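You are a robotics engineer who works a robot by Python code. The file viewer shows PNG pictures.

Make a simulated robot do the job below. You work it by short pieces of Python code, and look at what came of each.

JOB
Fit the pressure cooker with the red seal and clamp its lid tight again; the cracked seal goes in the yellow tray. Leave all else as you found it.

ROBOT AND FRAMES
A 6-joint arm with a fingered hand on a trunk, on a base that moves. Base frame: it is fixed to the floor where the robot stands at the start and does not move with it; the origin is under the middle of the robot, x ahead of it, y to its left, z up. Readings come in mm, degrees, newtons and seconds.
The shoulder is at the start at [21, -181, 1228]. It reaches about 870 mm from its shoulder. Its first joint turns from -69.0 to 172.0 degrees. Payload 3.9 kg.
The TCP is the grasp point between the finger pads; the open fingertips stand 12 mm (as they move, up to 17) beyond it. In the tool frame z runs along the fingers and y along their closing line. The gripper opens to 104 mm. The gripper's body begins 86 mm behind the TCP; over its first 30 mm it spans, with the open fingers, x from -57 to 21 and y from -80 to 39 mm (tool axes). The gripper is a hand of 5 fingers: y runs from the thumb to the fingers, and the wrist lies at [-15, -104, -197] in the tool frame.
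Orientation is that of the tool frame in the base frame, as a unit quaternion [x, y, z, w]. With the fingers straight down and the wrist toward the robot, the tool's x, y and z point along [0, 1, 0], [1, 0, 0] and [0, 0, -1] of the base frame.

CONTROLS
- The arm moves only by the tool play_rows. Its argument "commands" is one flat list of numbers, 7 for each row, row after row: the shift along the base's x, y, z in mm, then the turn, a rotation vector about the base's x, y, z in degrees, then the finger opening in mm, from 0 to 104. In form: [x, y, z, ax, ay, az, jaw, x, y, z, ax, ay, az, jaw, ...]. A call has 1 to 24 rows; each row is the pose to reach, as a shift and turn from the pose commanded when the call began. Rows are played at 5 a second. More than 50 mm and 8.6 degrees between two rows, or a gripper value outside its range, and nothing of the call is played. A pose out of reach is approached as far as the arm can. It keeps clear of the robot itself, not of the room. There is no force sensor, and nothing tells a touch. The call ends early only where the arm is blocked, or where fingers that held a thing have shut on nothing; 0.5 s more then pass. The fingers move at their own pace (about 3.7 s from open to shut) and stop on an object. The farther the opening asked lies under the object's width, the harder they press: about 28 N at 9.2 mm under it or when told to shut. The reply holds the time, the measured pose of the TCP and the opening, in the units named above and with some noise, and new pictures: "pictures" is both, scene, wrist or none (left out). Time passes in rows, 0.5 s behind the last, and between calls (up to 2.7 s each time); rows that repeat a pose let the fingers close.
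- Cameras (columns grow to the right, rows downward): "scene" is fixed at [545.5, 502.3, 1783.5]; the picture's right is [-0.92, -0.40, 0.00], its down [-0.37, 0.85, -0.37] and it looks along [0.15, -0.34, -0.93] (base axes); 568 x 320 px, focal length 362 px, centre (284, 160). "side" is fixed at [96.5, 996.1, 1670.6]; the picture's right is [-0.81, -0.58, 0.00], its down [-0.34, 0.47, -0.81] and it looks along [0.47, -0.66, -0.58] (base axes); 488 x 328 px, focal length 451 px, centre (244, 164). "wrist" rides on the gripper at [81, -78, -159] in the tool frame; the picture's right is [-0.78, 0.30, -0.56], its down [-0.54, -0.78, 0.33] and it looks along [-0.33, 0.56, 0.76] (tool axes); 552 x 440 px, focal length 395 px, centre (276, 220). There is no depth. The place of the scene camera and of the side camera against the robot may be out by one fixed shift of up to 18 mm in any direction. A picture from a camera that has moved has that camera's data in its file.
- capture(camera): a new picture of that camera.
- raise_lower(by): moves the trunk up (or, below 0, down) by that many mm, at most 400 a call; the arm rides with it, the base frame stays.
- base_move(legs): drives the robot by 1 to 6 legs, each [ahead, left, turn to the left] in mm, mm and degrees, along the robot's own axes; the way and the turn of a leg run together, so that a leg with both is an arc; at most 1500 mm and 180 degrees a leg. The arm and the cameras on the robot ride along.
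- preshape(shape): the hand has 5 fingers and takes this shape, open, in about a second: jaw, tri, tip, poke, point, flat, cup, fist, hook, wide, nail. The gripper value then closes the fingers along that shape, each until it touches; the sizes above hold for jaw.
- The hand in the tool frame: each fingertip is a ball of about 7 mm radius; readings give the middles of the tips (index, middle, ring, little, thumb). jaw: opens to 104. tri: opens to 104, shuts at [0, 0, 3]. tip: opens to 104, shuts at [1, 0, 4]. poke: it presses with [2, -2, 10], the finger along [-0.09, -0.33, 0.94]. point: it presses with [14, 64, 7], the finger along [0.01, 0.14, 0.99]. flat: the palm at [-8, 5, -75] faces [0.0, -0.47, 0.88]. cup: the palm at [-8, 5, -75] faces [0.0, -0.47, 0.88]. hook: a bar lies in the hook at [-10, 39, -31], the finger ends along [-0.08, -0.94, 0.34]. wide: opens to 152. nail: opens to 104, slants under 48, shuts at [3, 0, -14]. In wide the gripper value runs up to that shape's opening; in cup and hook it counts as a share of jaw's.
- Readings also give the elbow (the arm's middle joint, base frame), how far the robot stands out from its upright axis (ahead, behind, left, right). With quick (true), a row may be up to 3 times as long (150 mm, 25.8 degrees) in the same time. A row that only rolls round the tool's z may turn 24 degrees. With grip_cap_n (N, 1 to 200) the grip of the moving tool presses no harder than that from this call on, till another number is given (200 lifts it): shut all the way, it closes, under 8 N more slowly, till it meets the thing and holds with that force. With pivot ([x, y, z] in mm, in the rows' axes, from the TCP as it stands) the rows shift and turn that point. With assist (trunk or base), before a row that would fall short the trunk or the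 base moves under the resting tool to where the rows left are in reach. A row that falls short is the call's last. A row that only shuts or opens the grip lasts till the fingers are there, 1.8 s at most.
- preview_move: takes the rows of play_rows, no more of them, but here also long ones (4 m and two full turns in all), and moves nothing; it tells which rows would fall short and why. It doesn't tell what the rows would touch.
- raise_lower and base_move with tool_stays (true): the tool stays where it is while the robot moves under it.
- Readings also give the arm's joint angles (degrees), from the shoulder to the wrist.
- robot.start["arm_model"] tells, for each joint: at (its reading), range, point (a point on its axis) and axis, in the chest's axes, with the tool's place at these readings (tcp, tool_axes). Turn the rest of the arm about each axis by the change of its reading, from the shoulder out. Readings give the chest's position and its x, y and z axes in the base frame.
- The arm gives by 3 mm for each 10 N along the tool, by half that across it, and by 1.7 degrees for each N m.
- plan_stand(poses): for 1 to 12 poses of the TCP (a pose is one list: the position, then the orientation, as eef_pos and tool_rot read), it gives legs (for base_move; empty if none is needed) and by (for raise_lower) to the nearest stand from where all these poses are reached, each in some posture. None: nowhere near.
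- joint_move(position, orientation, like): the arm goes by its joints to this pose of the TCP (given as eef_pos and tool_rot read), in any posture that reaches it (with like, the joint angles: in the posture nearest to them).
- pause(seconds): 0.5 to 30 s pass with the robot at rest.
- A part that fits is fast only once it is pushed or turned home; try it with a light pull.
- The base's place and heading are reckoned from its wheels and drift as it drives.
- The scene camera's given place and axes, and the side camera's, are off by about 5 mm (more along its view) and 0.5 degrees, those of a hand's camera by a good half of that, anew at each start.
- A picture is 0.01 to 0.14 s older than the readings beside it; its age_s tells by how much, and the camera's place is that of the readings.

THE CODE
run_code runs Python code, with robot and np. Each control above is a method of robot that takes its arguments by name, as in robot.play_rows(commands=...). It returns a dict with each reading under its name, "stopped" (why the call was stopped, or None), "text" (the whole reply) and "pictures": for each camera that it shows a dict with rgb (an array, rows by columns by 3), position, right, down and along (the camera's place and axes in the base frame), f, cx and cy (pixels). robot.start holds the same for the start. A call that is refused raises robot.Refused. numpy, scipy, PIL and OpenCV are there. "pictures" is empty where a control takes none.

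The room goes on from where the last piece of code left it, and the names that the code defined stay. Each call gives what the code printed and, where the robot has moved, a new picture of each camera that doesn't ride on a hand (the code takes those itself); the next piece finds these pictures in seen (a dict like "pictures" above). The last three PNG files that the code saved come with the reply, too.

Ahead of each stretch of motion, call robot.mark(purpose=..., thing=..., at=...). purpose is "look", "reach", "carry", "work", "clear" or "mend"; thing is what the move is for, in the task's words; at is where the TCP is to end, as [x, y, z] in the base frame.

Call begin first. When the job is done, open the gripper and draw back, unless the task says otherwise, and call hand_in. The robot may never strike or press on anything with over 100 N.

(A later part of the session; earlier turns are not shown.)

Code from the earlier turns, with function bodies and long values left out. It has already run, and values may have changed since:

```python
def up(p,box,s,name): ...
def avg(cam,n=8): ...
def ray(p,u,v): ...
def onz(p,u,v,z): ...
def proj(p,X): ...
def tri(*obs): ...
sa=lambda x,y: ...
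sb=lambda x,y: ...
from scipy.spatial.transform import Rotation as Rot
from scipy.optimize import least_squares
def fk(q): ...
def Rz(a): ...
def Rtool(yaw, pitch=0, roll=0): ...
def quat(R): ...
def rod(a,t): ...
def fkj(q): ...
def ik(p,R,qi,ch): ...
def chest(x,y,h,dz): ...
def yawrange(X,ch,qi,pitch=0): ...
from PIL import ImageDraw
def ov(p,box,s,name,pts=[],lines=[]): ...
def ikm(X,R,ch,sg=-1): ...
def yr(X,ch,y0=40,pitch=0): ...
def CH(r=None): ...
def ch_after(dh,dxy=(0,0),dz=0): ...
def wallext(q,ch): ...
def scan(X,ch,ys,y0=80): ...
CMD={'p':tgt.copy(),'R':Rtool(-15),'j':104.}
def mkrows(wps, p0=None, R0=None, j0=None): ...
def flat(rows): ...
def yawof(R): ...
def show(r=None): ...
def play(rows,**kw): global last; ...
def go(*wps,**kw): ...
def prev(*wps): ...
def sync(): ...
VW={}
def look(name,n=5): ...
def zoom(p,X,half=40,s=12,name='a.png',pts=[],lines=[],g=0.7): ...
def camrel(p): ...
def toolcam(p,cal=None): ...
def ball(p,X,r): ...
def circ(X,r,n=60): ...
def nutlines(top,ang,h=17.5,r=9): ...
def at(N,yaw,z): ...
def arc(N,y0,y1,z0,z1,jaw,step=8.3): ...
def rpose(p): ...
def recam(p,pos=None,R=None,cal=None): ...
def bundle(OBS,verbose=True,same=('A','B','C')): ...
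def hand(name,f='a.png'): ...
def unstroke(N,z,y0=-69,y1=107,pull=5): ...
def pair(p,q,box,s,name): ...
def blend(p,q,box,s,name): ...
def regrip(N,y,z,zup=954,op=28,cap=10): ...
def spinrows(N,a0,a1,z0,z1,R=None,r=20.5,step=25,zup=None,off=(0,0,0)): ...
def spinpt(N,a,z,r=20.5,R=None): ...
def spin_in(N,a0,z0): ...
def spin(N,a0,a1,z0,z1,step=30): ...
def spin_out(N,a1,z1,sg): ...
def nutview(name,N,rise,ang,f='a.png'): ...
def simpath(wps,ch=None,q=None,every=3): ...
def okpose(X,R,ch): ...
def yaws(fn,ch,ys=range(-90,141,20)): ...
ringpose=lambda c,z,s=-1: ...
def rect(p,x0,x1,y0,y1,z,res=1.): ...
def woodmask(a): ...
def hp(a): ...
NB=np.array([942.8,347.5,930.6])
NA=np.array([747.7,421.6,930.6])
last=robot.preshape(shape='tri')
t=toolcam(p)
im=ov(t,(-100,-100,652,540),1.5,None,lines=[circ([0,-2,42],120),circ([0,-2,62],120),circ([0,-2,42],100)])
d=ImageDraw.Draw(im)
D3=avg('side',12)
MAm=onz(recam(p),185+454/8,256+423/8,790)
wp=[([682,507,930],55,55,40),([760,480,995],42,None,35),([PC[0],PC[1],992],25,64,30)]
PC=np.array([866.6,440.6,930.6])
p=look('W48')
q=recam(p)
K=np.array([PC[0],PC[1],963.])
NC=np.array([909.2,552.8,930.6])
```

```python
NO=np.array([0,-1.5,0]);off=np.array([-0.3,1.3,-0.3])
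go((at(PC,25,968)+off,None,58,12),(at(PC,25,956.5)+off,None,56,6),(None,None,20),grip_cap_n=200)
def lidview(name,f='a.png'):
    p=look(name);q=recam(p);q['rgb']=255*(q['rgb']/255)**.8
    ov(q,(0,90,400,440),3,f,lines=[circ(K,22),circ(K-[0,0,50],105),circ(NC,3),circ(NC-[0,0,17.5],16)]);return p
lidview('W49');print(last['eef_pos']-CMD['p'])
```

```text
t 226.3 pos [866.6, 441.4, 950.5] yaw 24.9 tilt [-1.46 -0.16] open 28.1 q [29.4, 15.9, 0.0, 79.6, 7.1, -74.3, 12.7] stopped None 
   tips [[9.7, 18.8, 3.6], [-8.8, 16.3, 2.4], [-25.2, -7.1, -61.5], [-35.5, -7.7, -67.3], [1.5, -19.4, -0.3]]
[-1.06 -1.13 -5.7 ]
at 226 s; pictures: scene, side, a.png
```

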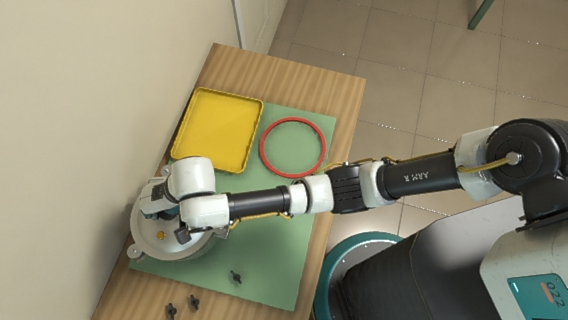

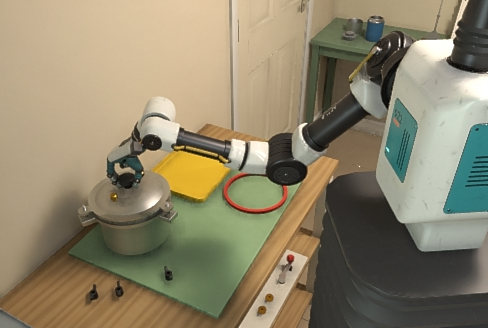

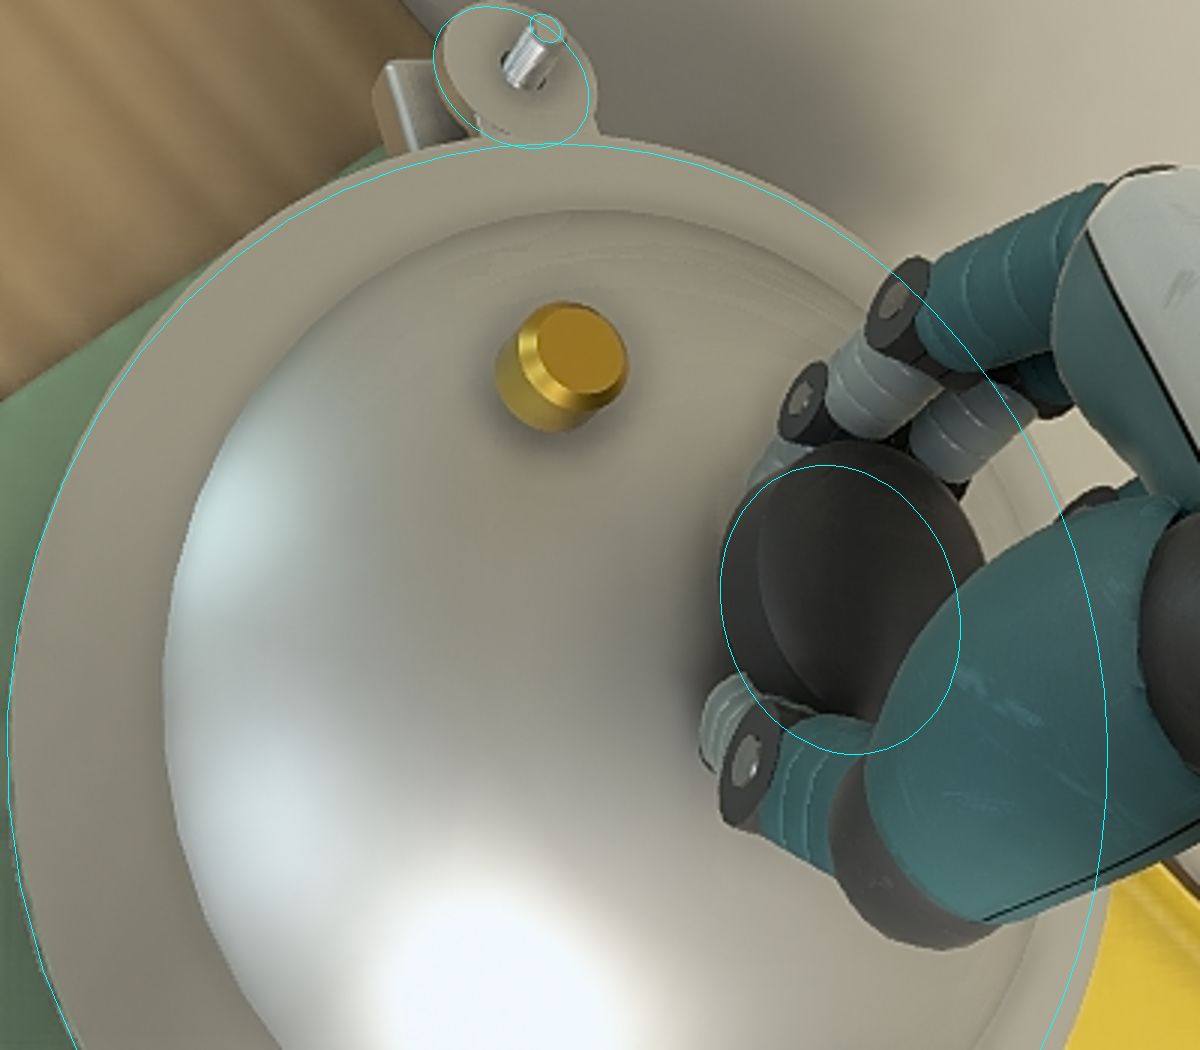

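```python
from scipy.ndimage import map_coordinates,gaussian_filter
def edgepts(p,Xs,Ts,rng=4,sig=0.8,thr=2.0,pol=0):
    # Xs: 3D points, Ts: neighbours along the curve; returns pixel found, normal, strength
    im=gaussian_filter(np.asarray(p['rgb'],float),(sig,sig,0));uv=proj(p,Xs);t=proj(p,Ts)-uv;t/=np.linalg.norm(t,axis=1)[:,None];n=np.c_[-t[:,1],t[:,0]]
    s=np.arange(-rng,rng+.01,.25);G=uv[:,None]+n[:,None]*s[None,:,None]
    V=np.stack([map_coordinates(im[...,c],[G[...,1]-.5,G[...,0]-.5],order=3,mode='nearest') for c in range(3)],-1)
    D=np.gradient(V,.25,axis=1);g=np.linalg.norm(D,axis=2)/1.73 if pol==0 else pol*D.mean(2)
    k=g.argmax(1);st=g.max(1);H,W=im.shape[:2]
    ok=(k>0)&(k<len(s)-1)&(st>thr)&(uv[:,0]>3)&(uv[:,0]<W-3)&(uv[:,1]>3)&(uv[:,1]<H-3)
    return uv+n*s[k][:,None],n,ok
def arcpts(c,r,a0,a1,n):
    a=np.radians(np.linspace(a0,a1,n));f=lambda a:np.array(c)+r*np.c_[np.cos(a),np.sin(a),0*a]
    return f(a),f(a+.01)
def pol(r,a,z): return np.array([r*np.cos(np.radians(a)),r*np.sin(np.radians(a)),z])
# lid frame: origin centre of flange top, lug C on +x
GE=dict(R=105.,Rd=86.,br=55.,ba=30.,bz=32.6,brr=6.5,kz=50.,kr=22.)
def lidmodel(g=GE,knob=True):
    parts=[arcpts([0,0,0],g['R'],10,105,50),arcpts([0,0,0],g['R'],-42,-10,18),arcpts([0,0,0],g['Rd'],-35,110,50),arcpts([120,0,0],16,-95,0,14),arcpts(pol(g['br'],g['ba'],g['bz']),g['brr'],0,345,24)]
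    if knob:parts.append(arcpts([0,0,g['kz']-10],g['kr'],20,95,14))
    return np.vstack([a for a,b in parts]),np.vstack([b for a,b in parts]),np.concatenate([[i]*len(a) for i,(a,b) in enumerate(parts)])
def lidT(x): return Rot.from_rotvec([x[3],x[4],0],degrees=True).as_matrix()@Rz(x[5]),x[:3]
def fitlid(p,x0,rngs=(7,4,2,1.5),f=None):
    X,T,I=lidmodel();x=np.array(x0,float)
    for rg in rngs:
        R,t=lidT(x);e,n,ok=edgepts(p,X@R.T+t,T@R.T+t,rg)
        if rg>2.5:ok&=I!=4
        def res(y):
            R,t=lidT(y);return np.r_[((proj(p,X@R.T+t)-e)*n).sum(1)[ok],(y-x0)*.02]
        s=least_squares(res,x,loss='soft_l1',f_scale=.3);x=s.x
    R,t=lidT(x)
    print('lid',x,'rms',np.sqrt(np.mean(s.fun**2)).round(2),ok.sum(),'/',len(ok),[np.round(np.mean(s.fun[:-6][I[ok]==i]),2).item() if (I[ok]==i).any() else None for i in range(6)])
    if f:ov(p,(0,80,400,440),3,f,pts=(X@R.T+t)[ok][::2])
    return x
q=recam(VW['W48']);x48=np.array([866.6,440.6,913.1,0,0,69.2])
keys=['R','Rd','br','ba','brr','kr']
for rg in(5,3,1.5,1.5):
    X,T,I=lidmodel();R,t=lidT(x48);e,n,ok=edgepts(q,X@R.T+t,T@R.T+t,rg)
    if rg>2:
        e2,n2,ok2=edgepts(q,X@R.T+t,T@R.T+t,1.5);m=I==4;e[m]=e2[m];ok[m]=ok2[m]
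    def res(y):
        g=dict(GE);g.update(zip(keys,y[3:]));R,t=lidT(np.r_[y[0],y[1],913.1,0,0,y[2]]);return((proj(q,lidmodel(g)[0]@R.T+t)-e)*n).sum(1)[ok]
    if rg==5:
        Y=onz(q,80+263/3.6,130+383/3.6,945.7)-x48[:3];GE['br']=np.hypot(*Y[:2]);GE['ba']=np.degrees(np.arctan2(Y[1],Y[0]))-69.2;ok&=I!=4
    s=least_squares(res,np.r_[x48[[0,1,5]],[GE[k] for k in keys]],loss='soft_l1',f_scale=.3);x48[[0,1,5]]=s.x[:3];GE.update(zip(keys,s.x[3:]))
print(x48,GE)
fitlid(q,x48,(2,1.5),'b.png')
x49=fitlid(recam(VW['W49']),x48+[0,0,3,0,0,0],f='a.png')
D4=avg('side');blend(D3,D4,(70,150,185,260),9,'c.png')
```

```text
[866.6  440.45 913.1    0.     0.    68.97] {'R': np.float64(105.37261192456614), 'Rd': np.float64(88.28488608616198), 'br': np.float64(55.546087055911165), 'ba': np.float64(28.550502981842396), 'bz': 32.6, 'brr': np.float64(7.168984913868329), 'kz': 50.0, 'kr': np.float64(22.20056629005593)}
lid [866.58 440.44 913.5   -0.28   0.12  68.95] rms 0.27 141 / 170 [-0.03, -0.01, -0.02, 0.19, -0.42, -0.01]
lid [867.49 440.66 918.96  -0.48   2.77  69.05] rms 0.32 155 / 170 [-0.12, -0.07, 0.03, 0.26, -0.1, -0.29]
at 226 s; pictures: b.png, a.png, c.png
```

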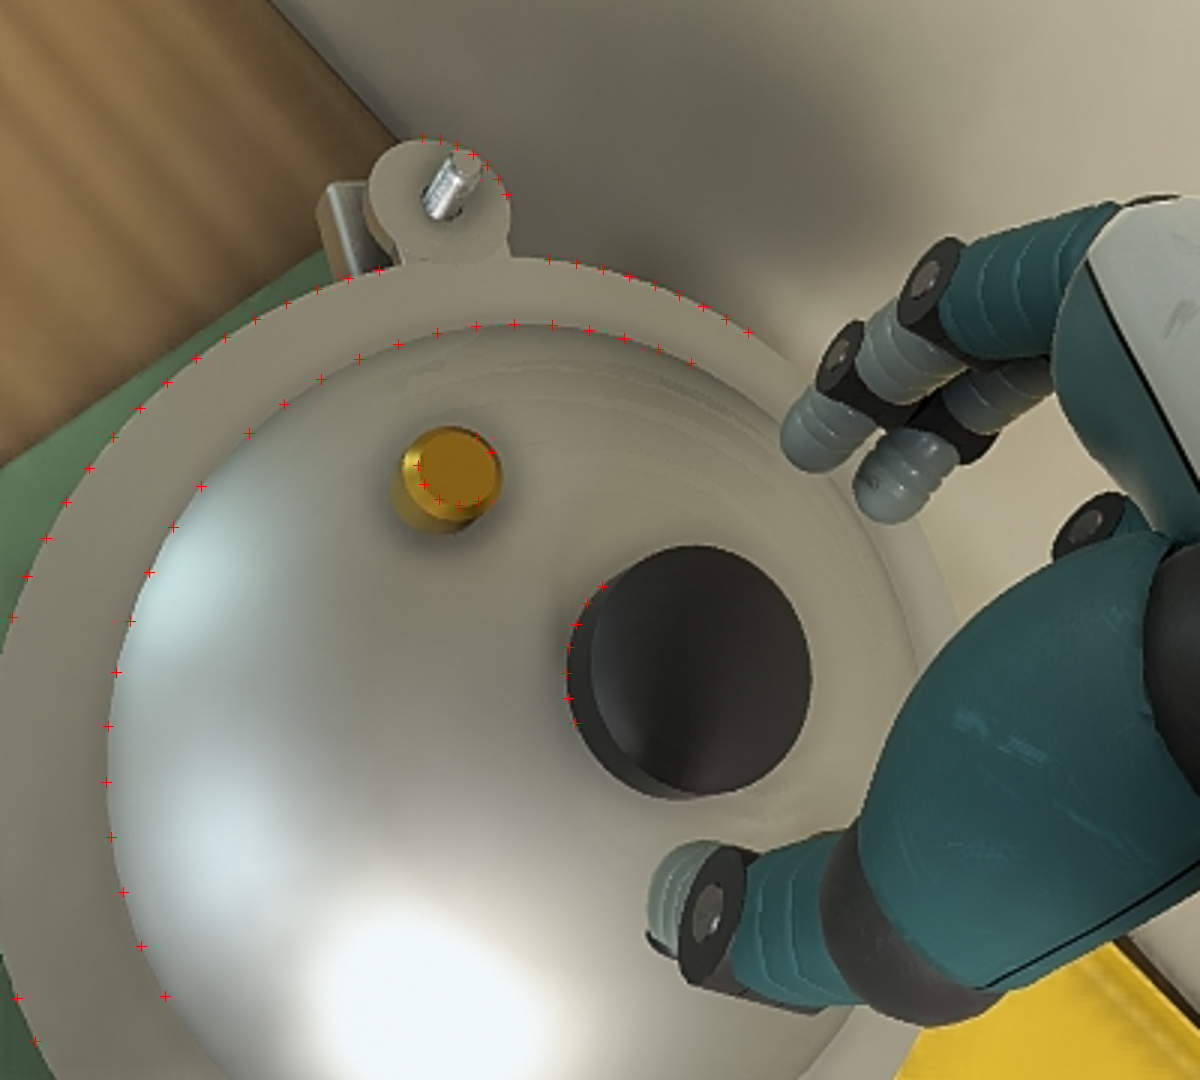

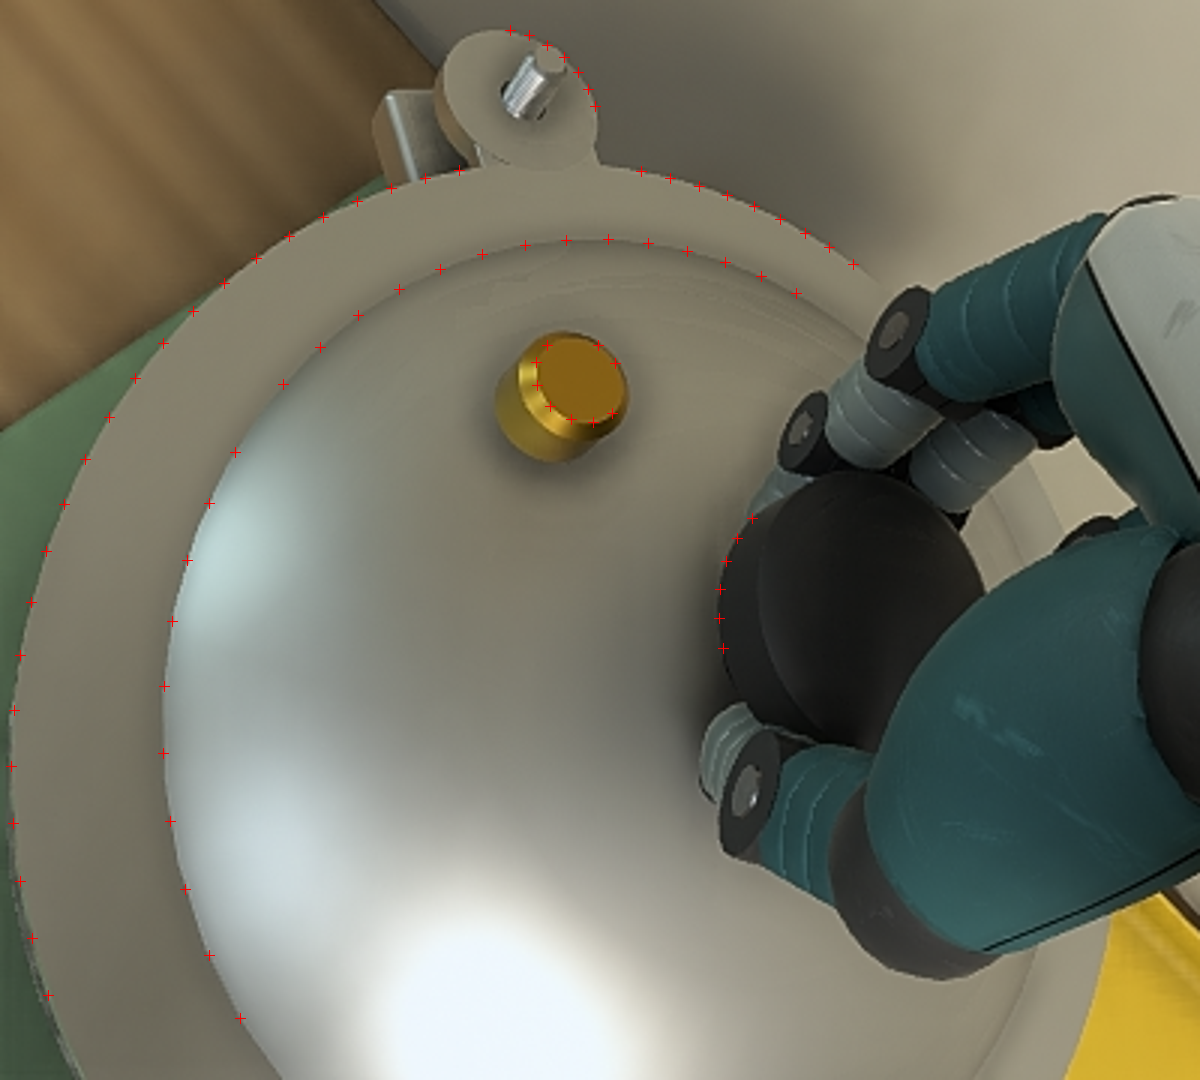

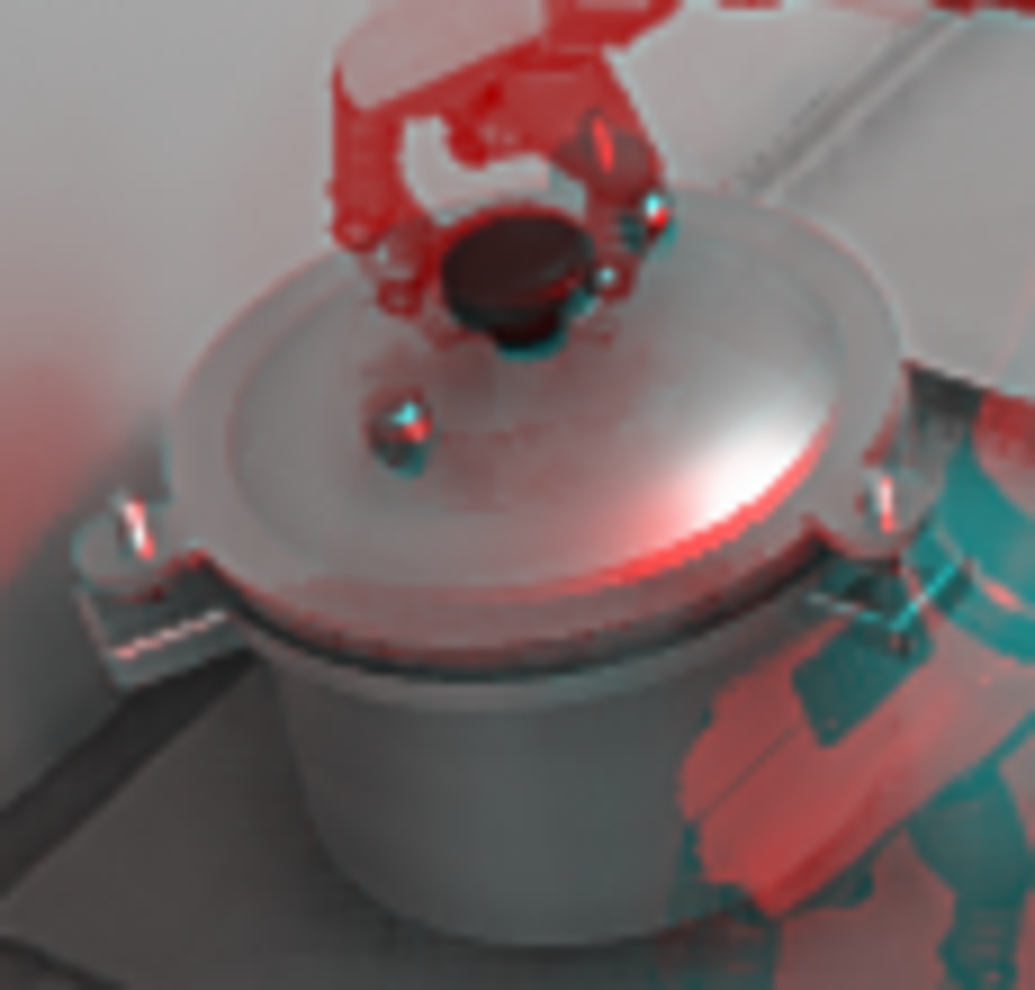

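```python
def lidcmd(x,xd):
    R,t=lidT(np.array(x,float));Rd,td=lidT(np.array(xd,float));dR=Rd@R.T
    return td+dR@(CMD['p']-t),dR@CMD['R']
robot.mark(purpose='carry',thing='lid',at=[645,335,815])
P,Q=lidcmd(x49,[866.6,440.45,925,0,0,69])
go((P,Q,None,3))
p=look('W50');x50=fitlid(recam(p),[866.6,440.45,925,0,0,69],f='a.png');print(last['eef_pos']-CMD['p'])
D4=avg('side');blend(D3,D4,(70,150,185,260),9,'c.png')
```

```text
t 227.5 pos [864.7, 439.3, 958.0] yaw 24.7 tilt [1.67 0.7 ] open 25.8 q [27.2, 15.8, 0.0, 83.4, 5.6, -72.9, 13.8] stopped None 
   tips [[9.3, 18.3, 3.1], [-9.1, 15.6, 2.7], [-24.8, -4.0, -66.2], [-36.9, -4.5, -70.9], [0.0, -20.5, 1.8]]
lid [866.44 438.82 926.37   1.31   0.02  69.11] rms 0.38 154 / 170 [-0.1, -0.04, -0.0, 0.26, -0.24, -0.31]
[-0.26 -2.71 -4.22]
at 227 s; pictures: scene, side, a.png, c.png
```

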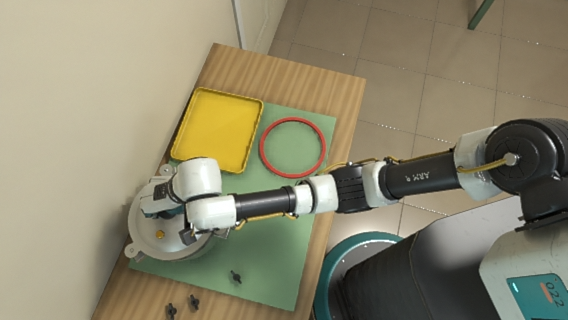

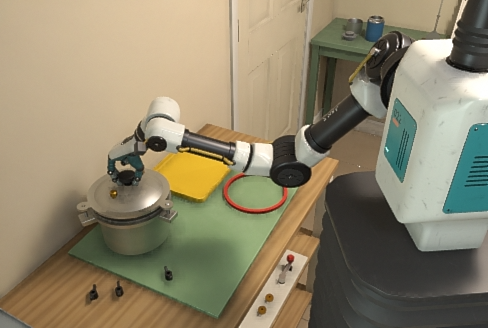

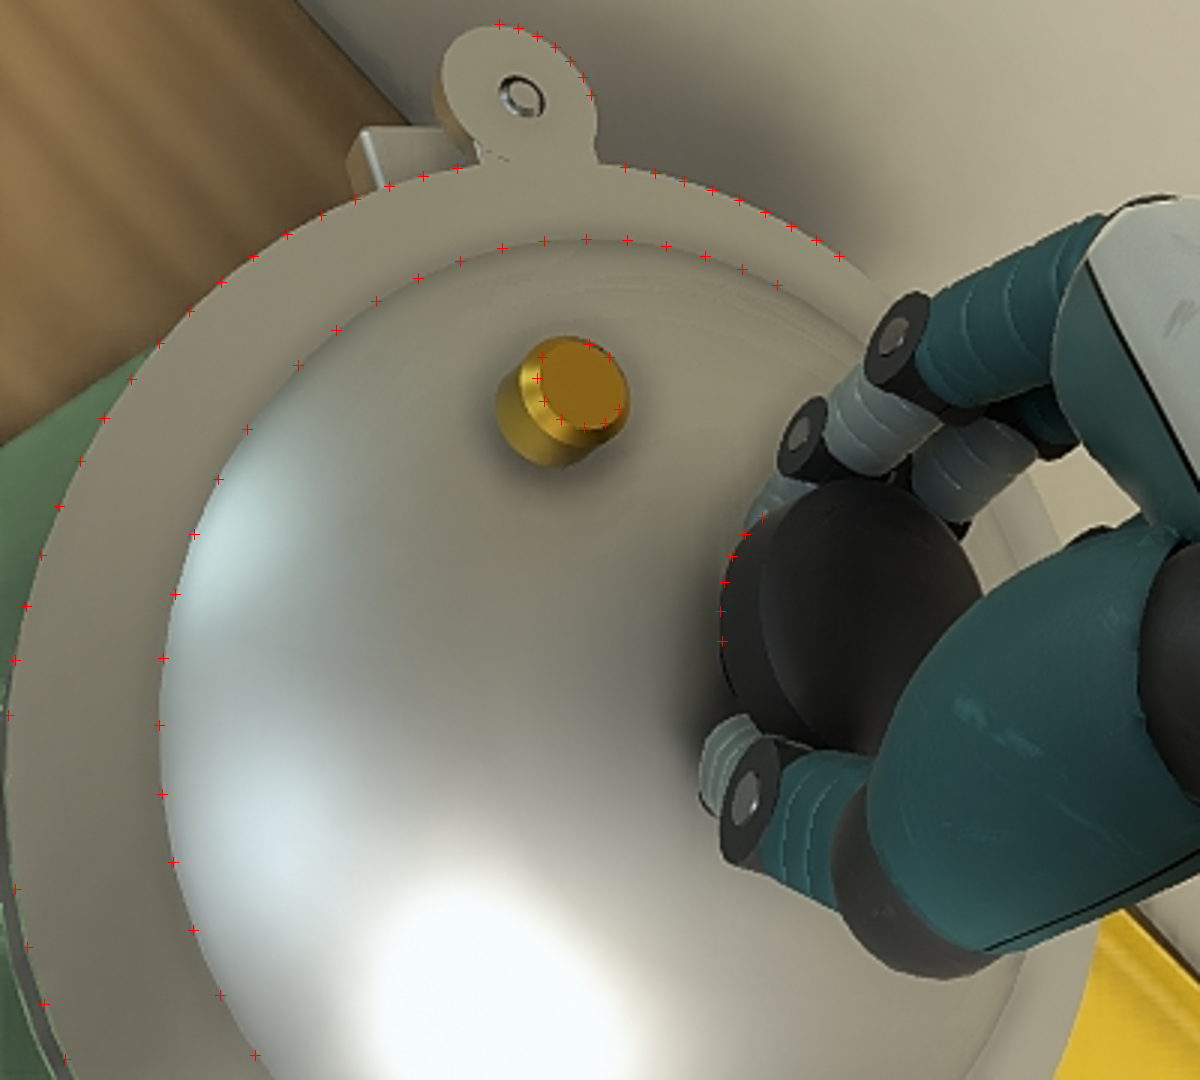

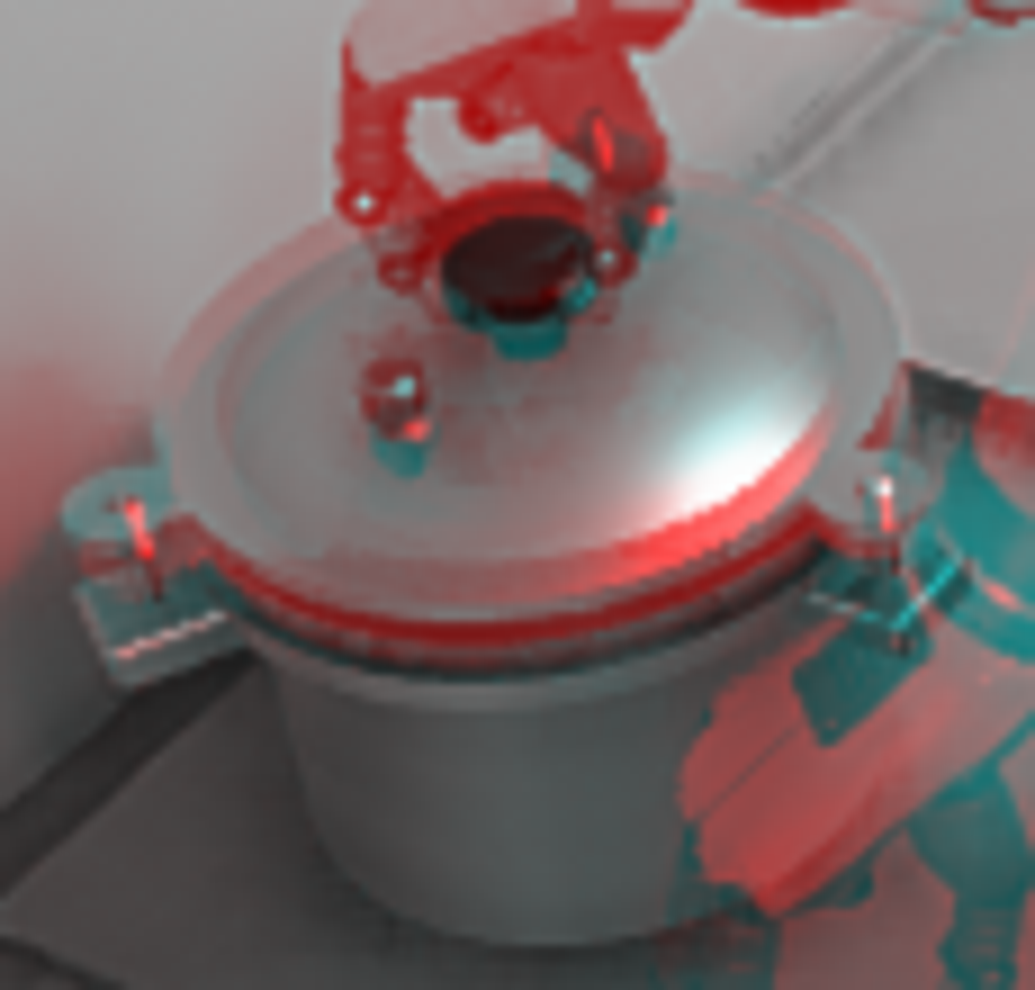

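```python
P,Q=lidcmd(x50,[866.6,439.5,931,0.3,0,69])
go((P,Q,None,4),(P+[0,0,12],None,None,4),(P+[0,0,32],None,None,10))
p=look('W51');x51=fitlid(recam(p),[866.6,440.45,963,0,0,69],f='a.png');print(last['eef_pos']-CMD['p'])
D4=avg('side');up(D4,(60,130,195,260),8,'c.png')
```

```text
t 230.1 pos [866.4, 441.7, 997.3] yaw 25.0 tilt [ 2.2  -0.18] open 26.2 q [29.9, 16.3, 0.0, 87.0, 5.4, -79.2, 12.9] stopped None 
   tips [[9.3, 18.3, 3.1], [-9.1, 15.6, 2.7], [-24.8, -4.0, -66.2], [-36.9, -4.5, -70.9], [-0.8, -20.0, 1.9]]
lid [868.8  440.79 965.81   0.61  -0.53  70.73] rms 0.41 156 / 170 [-0.13, -0.06, 0.03, 0.22, -0.39, -0.35]
[ 1.29 -1.62 -1.48]
at 230 s; pictures: scene, side, a.png, c.png
```

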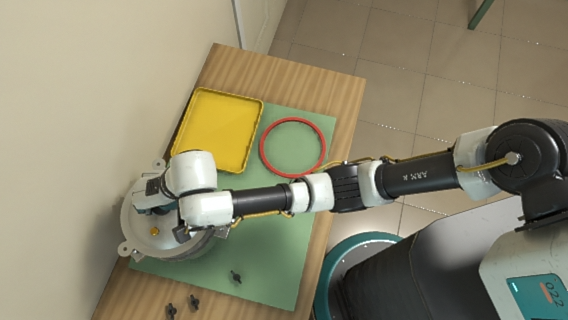

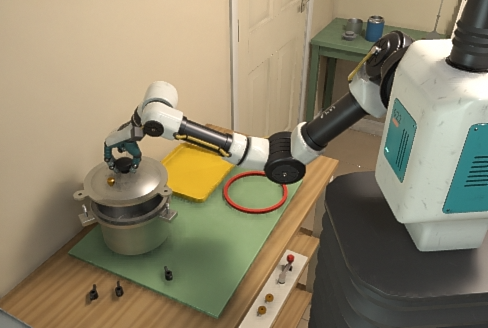

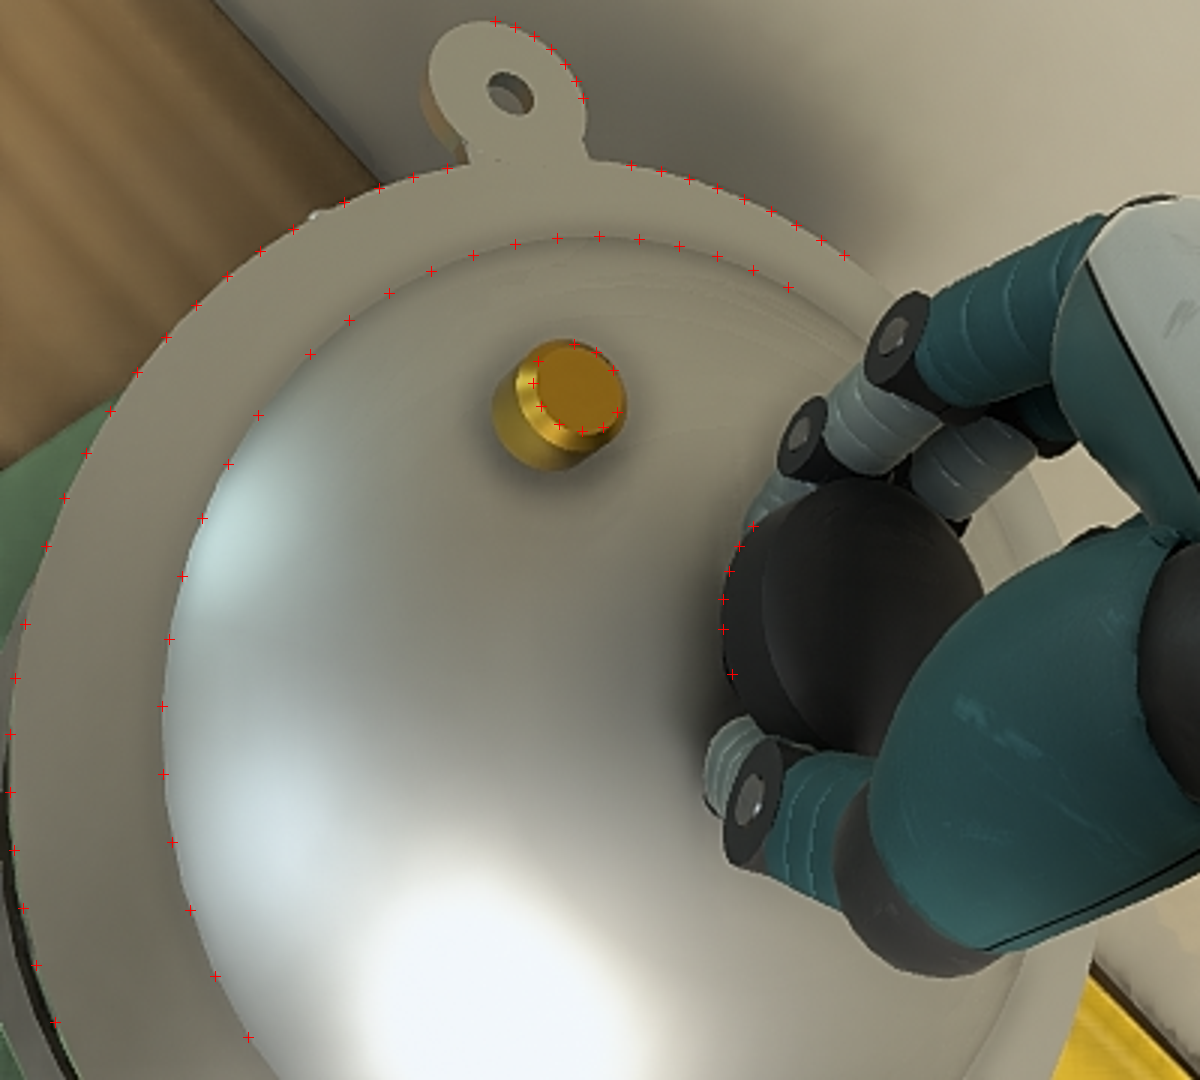

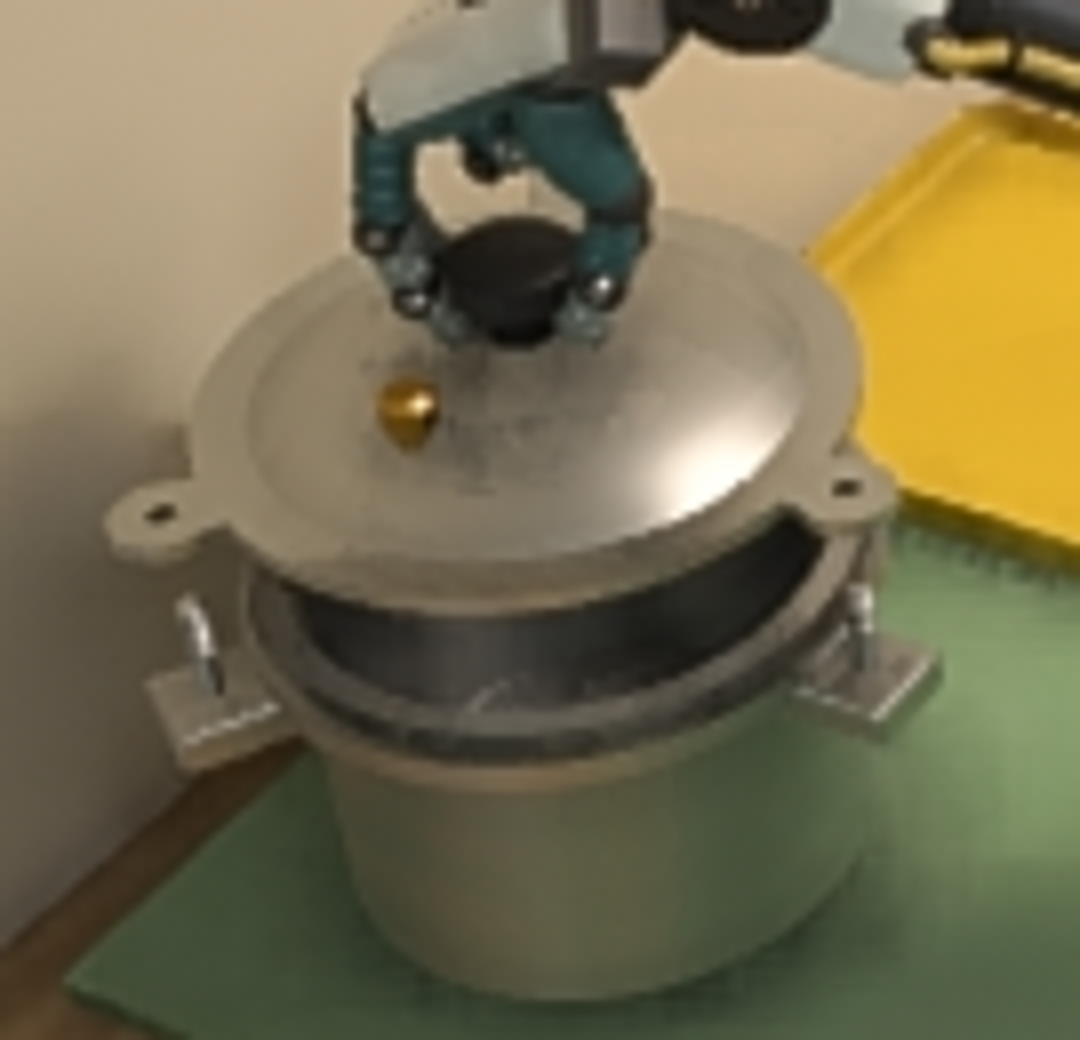

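```python
LPOS=np.array([630,325.])
wp=[([760,385,997],None,None,28),([660,340,987],None,None,28),([632,327,972],None,None,20),([630,325,940],None,None,20),([630,325,850],None,None,28),([630,325,828],None,None,12)]
prev(*wp);simpath(wp,every=4)
```

```text
every row is in reach
fingertips at the last pose, as now bent (base frame): [[643.0, 339.0, 825.0], [649.0, 322.0, 825.0], [634.0, 299.0, 894.0], [638.0, 288.0, 899.0], [613.0, 314.0, 825.0]]
[844. 432. 998.] 25 [ 26.  17.   0.  93.   5. -81.  14.] 0 34 elbow [ 496.  245. 1061.]
[760. 385. 997.] 25 [  9.  21.   0. 116.   7. -87.  21.] 0 28 elbow [ 445.  170. 1034.]
[660. 340. 987.] 25 [-12.  23.   0. 136.   4. -87.  28.] 0 8 elbow [ 368.   93. 1029.]
[630. 325. 940.] 25 [-21.  18.   0. 135.  -2. -77.  27.] 0 9 elbow [ 311.   77. 1031.]
[630. 325. 850.] 25 [-23.  12.   0. 119.  -6. -60.  25.] 0 25 elbow [ 277.   94. 1025.]
[630. 325. 828.] 25 [-23.  11.   0. 115.  -7. -56.  25.] 0 29 elbow [ 273.   99. 1024.]
at 230 s; pictures: scene, side
```

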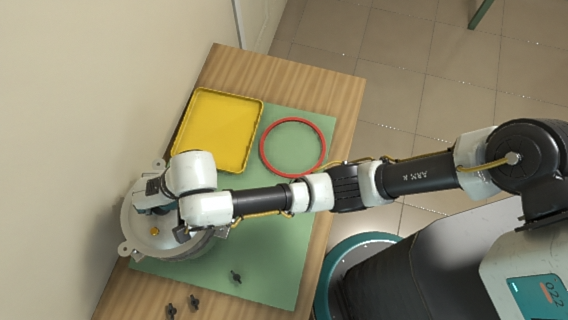

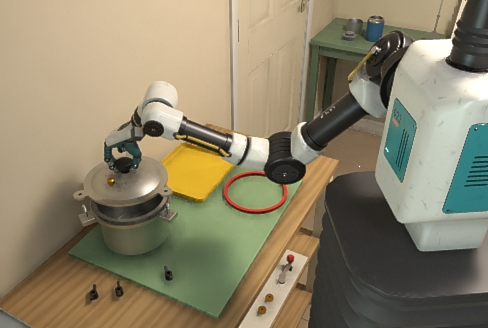

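```python
robot.mark(purpose='carry',thing='lid',at=[630,325,811])
go(*wp)
p=look('W52');x52=fitlid(recam(p),np.r_[x51[:3]+np.array(last['eef_pos'])-VW['W51']['r']['eef_pos'],x51[3:]],f='a.png');print(last['eef_pos']-CMD['p'])
D4=avg('side');up(D4,(60,130,270,280),5,'c.png')
```

```text
t 234.3 pos [627.5, 324.5, 828.5] yaw 25.0 tilt [ 2.2  -0.18] open 25.5 q [-23.1, 10.7, 0.0, 115.8, -6.6, -56.5, 24.6] stopped None 
   tips [[9.3, 18.3, 3.1], [-9.2, 16.6, 2.7], [-24.8, -4.0, -66.2], [-36.9, -4.5, -70.9], [-0.8, -20.0, 1.9]]
lid [630.21 323.4  796.13   0.42  -0.83  70.85] rms 0.3 156 / 170 [-0.06, -0.1, -0.01, 0.35, 0.06, -0.29]
[-2.5 -0.5  0.5]
at 234 s; pictures: scene, side, a.png, c.png
```

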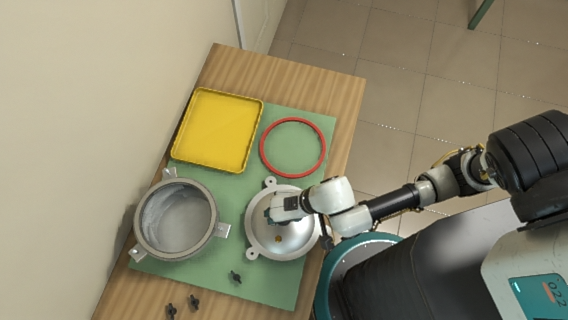

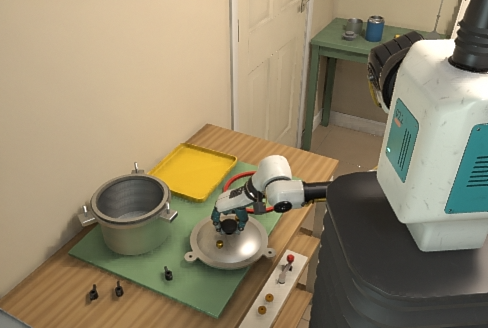

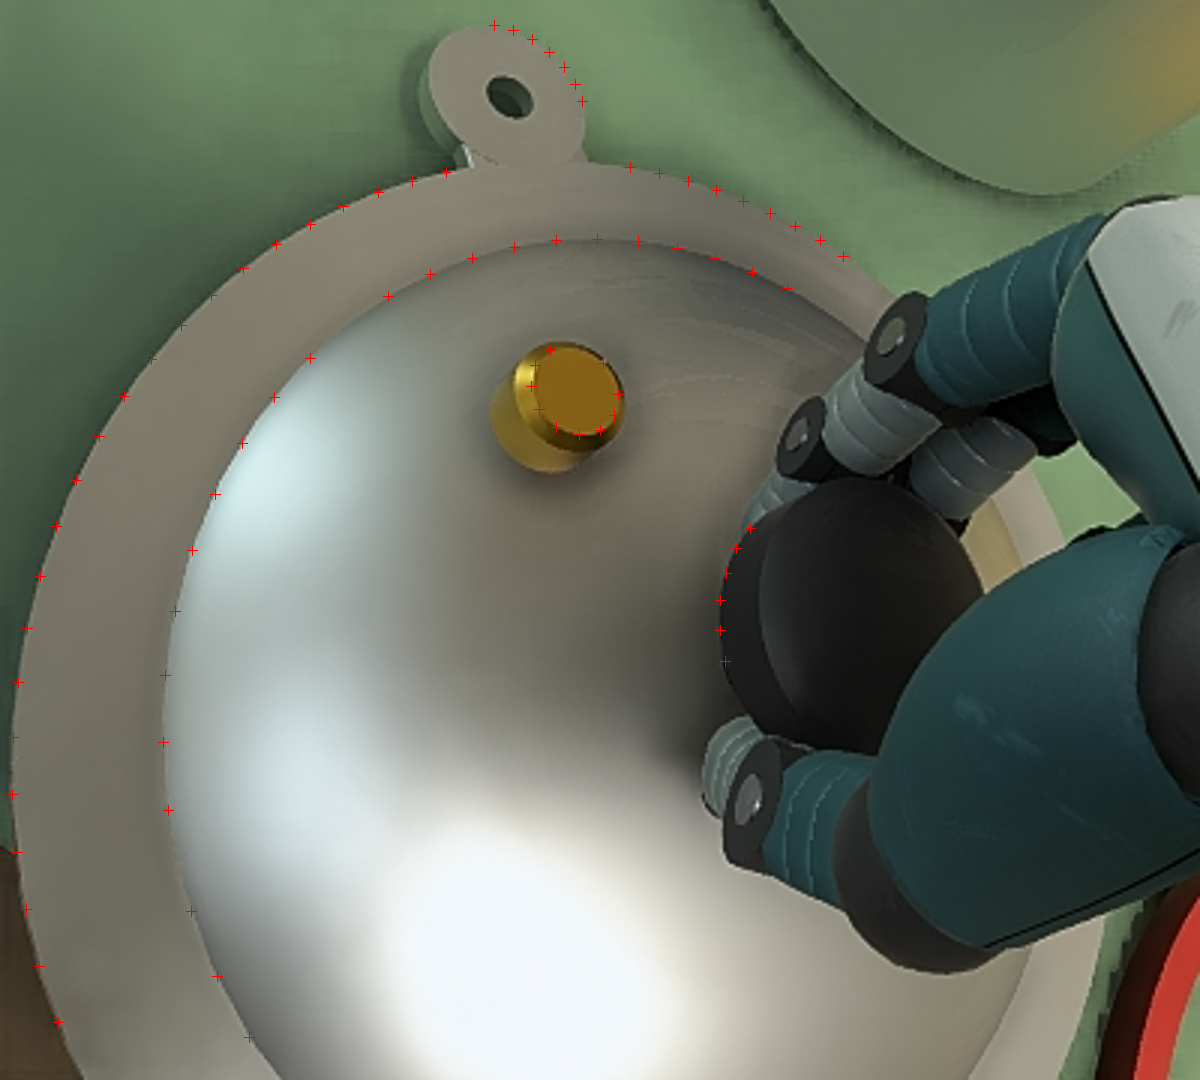

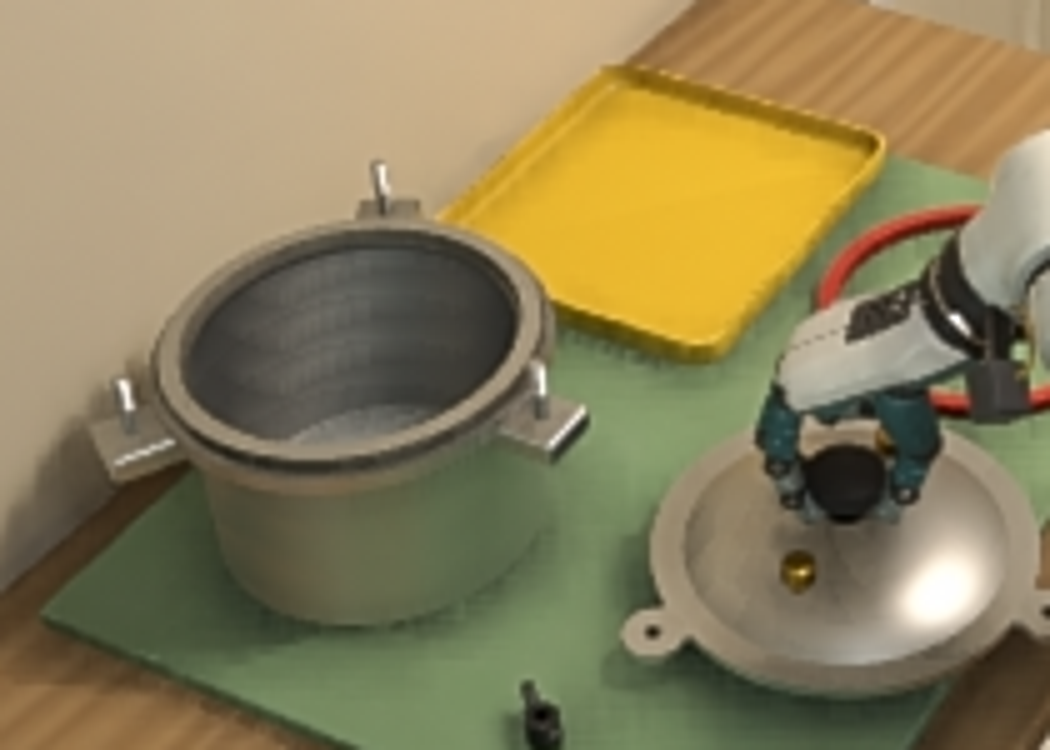

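```python
P,Q=lidcmd(x52,[630.2,323.4,777.5,0,0,70.85])
go((P+[0,0,8],Q,None,6),(P,None,None,3))
p=look('W53');x53=fitlid(recam(p),[630.2,323.4,779,0,0,70.85]);print(last['eef_pos']-CMD['p'])
S4=avg('scene',12);D4=avg('side',12);up(S4,(120,155,240,275),9,'a.png');up(D4,(70,150,185,260),9,'b.png')
```

```text
time: 235.6
eef_pos: [629.1, 324.1, 826.1]
tool_rot: [0.537, 0.844, 0.003, 0.013]
opening: 26.3
shape: tri
fingertips: [[7.9, 18.3, 3.1], [-8.7, 16.1, 3.0], [-24.8, -4.0, -66.2], [-36.9, -4.5, -70.9], [-0.8, -20.0, 1.9]]
joint angles: [-21.8, 11.2, 0.0, 114.6, -5.3, -57.5, 24.1]
elbow: [277.4, 101.0, 1027.3]
joints allow a turn about the tool's z of: [20.0, -140.0]
trunk travel left (down, up): [-438.0, 19.0]
robot x, y, heading: [182.3, 338.6, 40.8]
stands out: [381.0, 301.0, 284.0, 369.0]
chest position: [155.8, 319.2, 1333.2]
chest axes: [[0.7579, 0.6524, 0.0017], [-0.6524, 0.7579, 0.0005], [-0.001, -0.0015, 1.0]]
Traceback (most recent call last):
  File "code69", line 3, in <module>
    go((P+[0,0,8],Q,None,6),(P,None,None,3))
    ~~^^^^^^^^^^^^^^^^^^^^^^^^^^^^^^^^^^^^^^
  File "code15", line 31, in go
    def go(*wps,**kw): return play(mkrows(wps),**kw)
                              ~~~~^^^^^^^^^^^^^^^^^^
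  File "code15", line 29, in play
    print(r['text']);raise RuntimeError('stopped or off')
                     ^^^^^^^^^^^^^^^^^^^^^^^^^^^^^^^^^^^^
RuntimeError: stopped or off
at 236 s; pictures: scene, side
```

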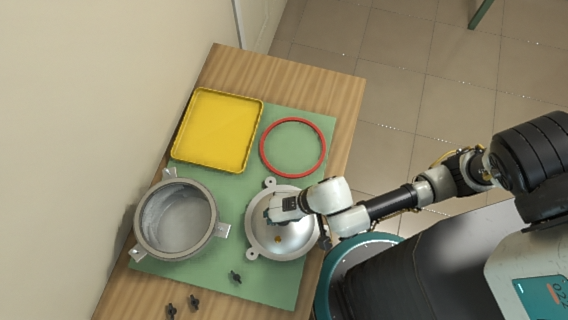

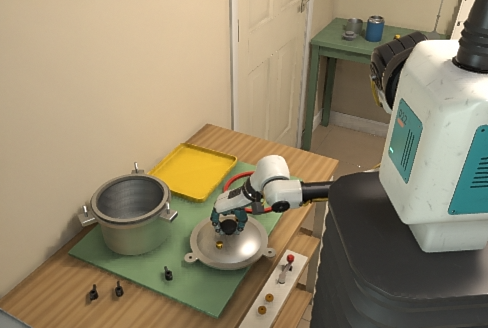

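```python
robot.mark(purpose='mend',thing='lid',at=[630,325,827])
go((np.r_[CMD['p'][:2],826.5],None,None,9))
p=look('W53');x53=fitlid(recam(p),[630.2,323.4,794,0,0,70.85],f='c.png');print(last['eef_pos']-CMD['p'])
S4=avg('scene',12);D4=avg('side',12);up(S4,(120,155,240,275),9,'a.png');up(D4,(70,150,290,280),6,'b.png')
```

```text
t 236.4 pos [628.7, 322.2, 826.5] yaw 25.1 tilt [ 1.32 -0.7 ] open 26.3 q [-22.7, 11.4, 0.0, 115.5, -5.6, -57.6, 24.6] stopped None 
   tips [[8.7, 18.3, 3.1], [-8.7, 16.1, 3.0], [-24.8, -4.0, -66.2], [-36.9, -4.5, -70.9], [0.5, -19.5, 1.7]]
lid [631.13 321.31 794.34  -0.23   0.08  70.9 ] rms 0.31 157 / 170 [-0.07, -0.11, -0.01, 0.36, 0.1, -0.29]
[-1.75 -3.03  0.  ]
at 236 s; pictures: scene, side, c.png, a.png, b.png
```

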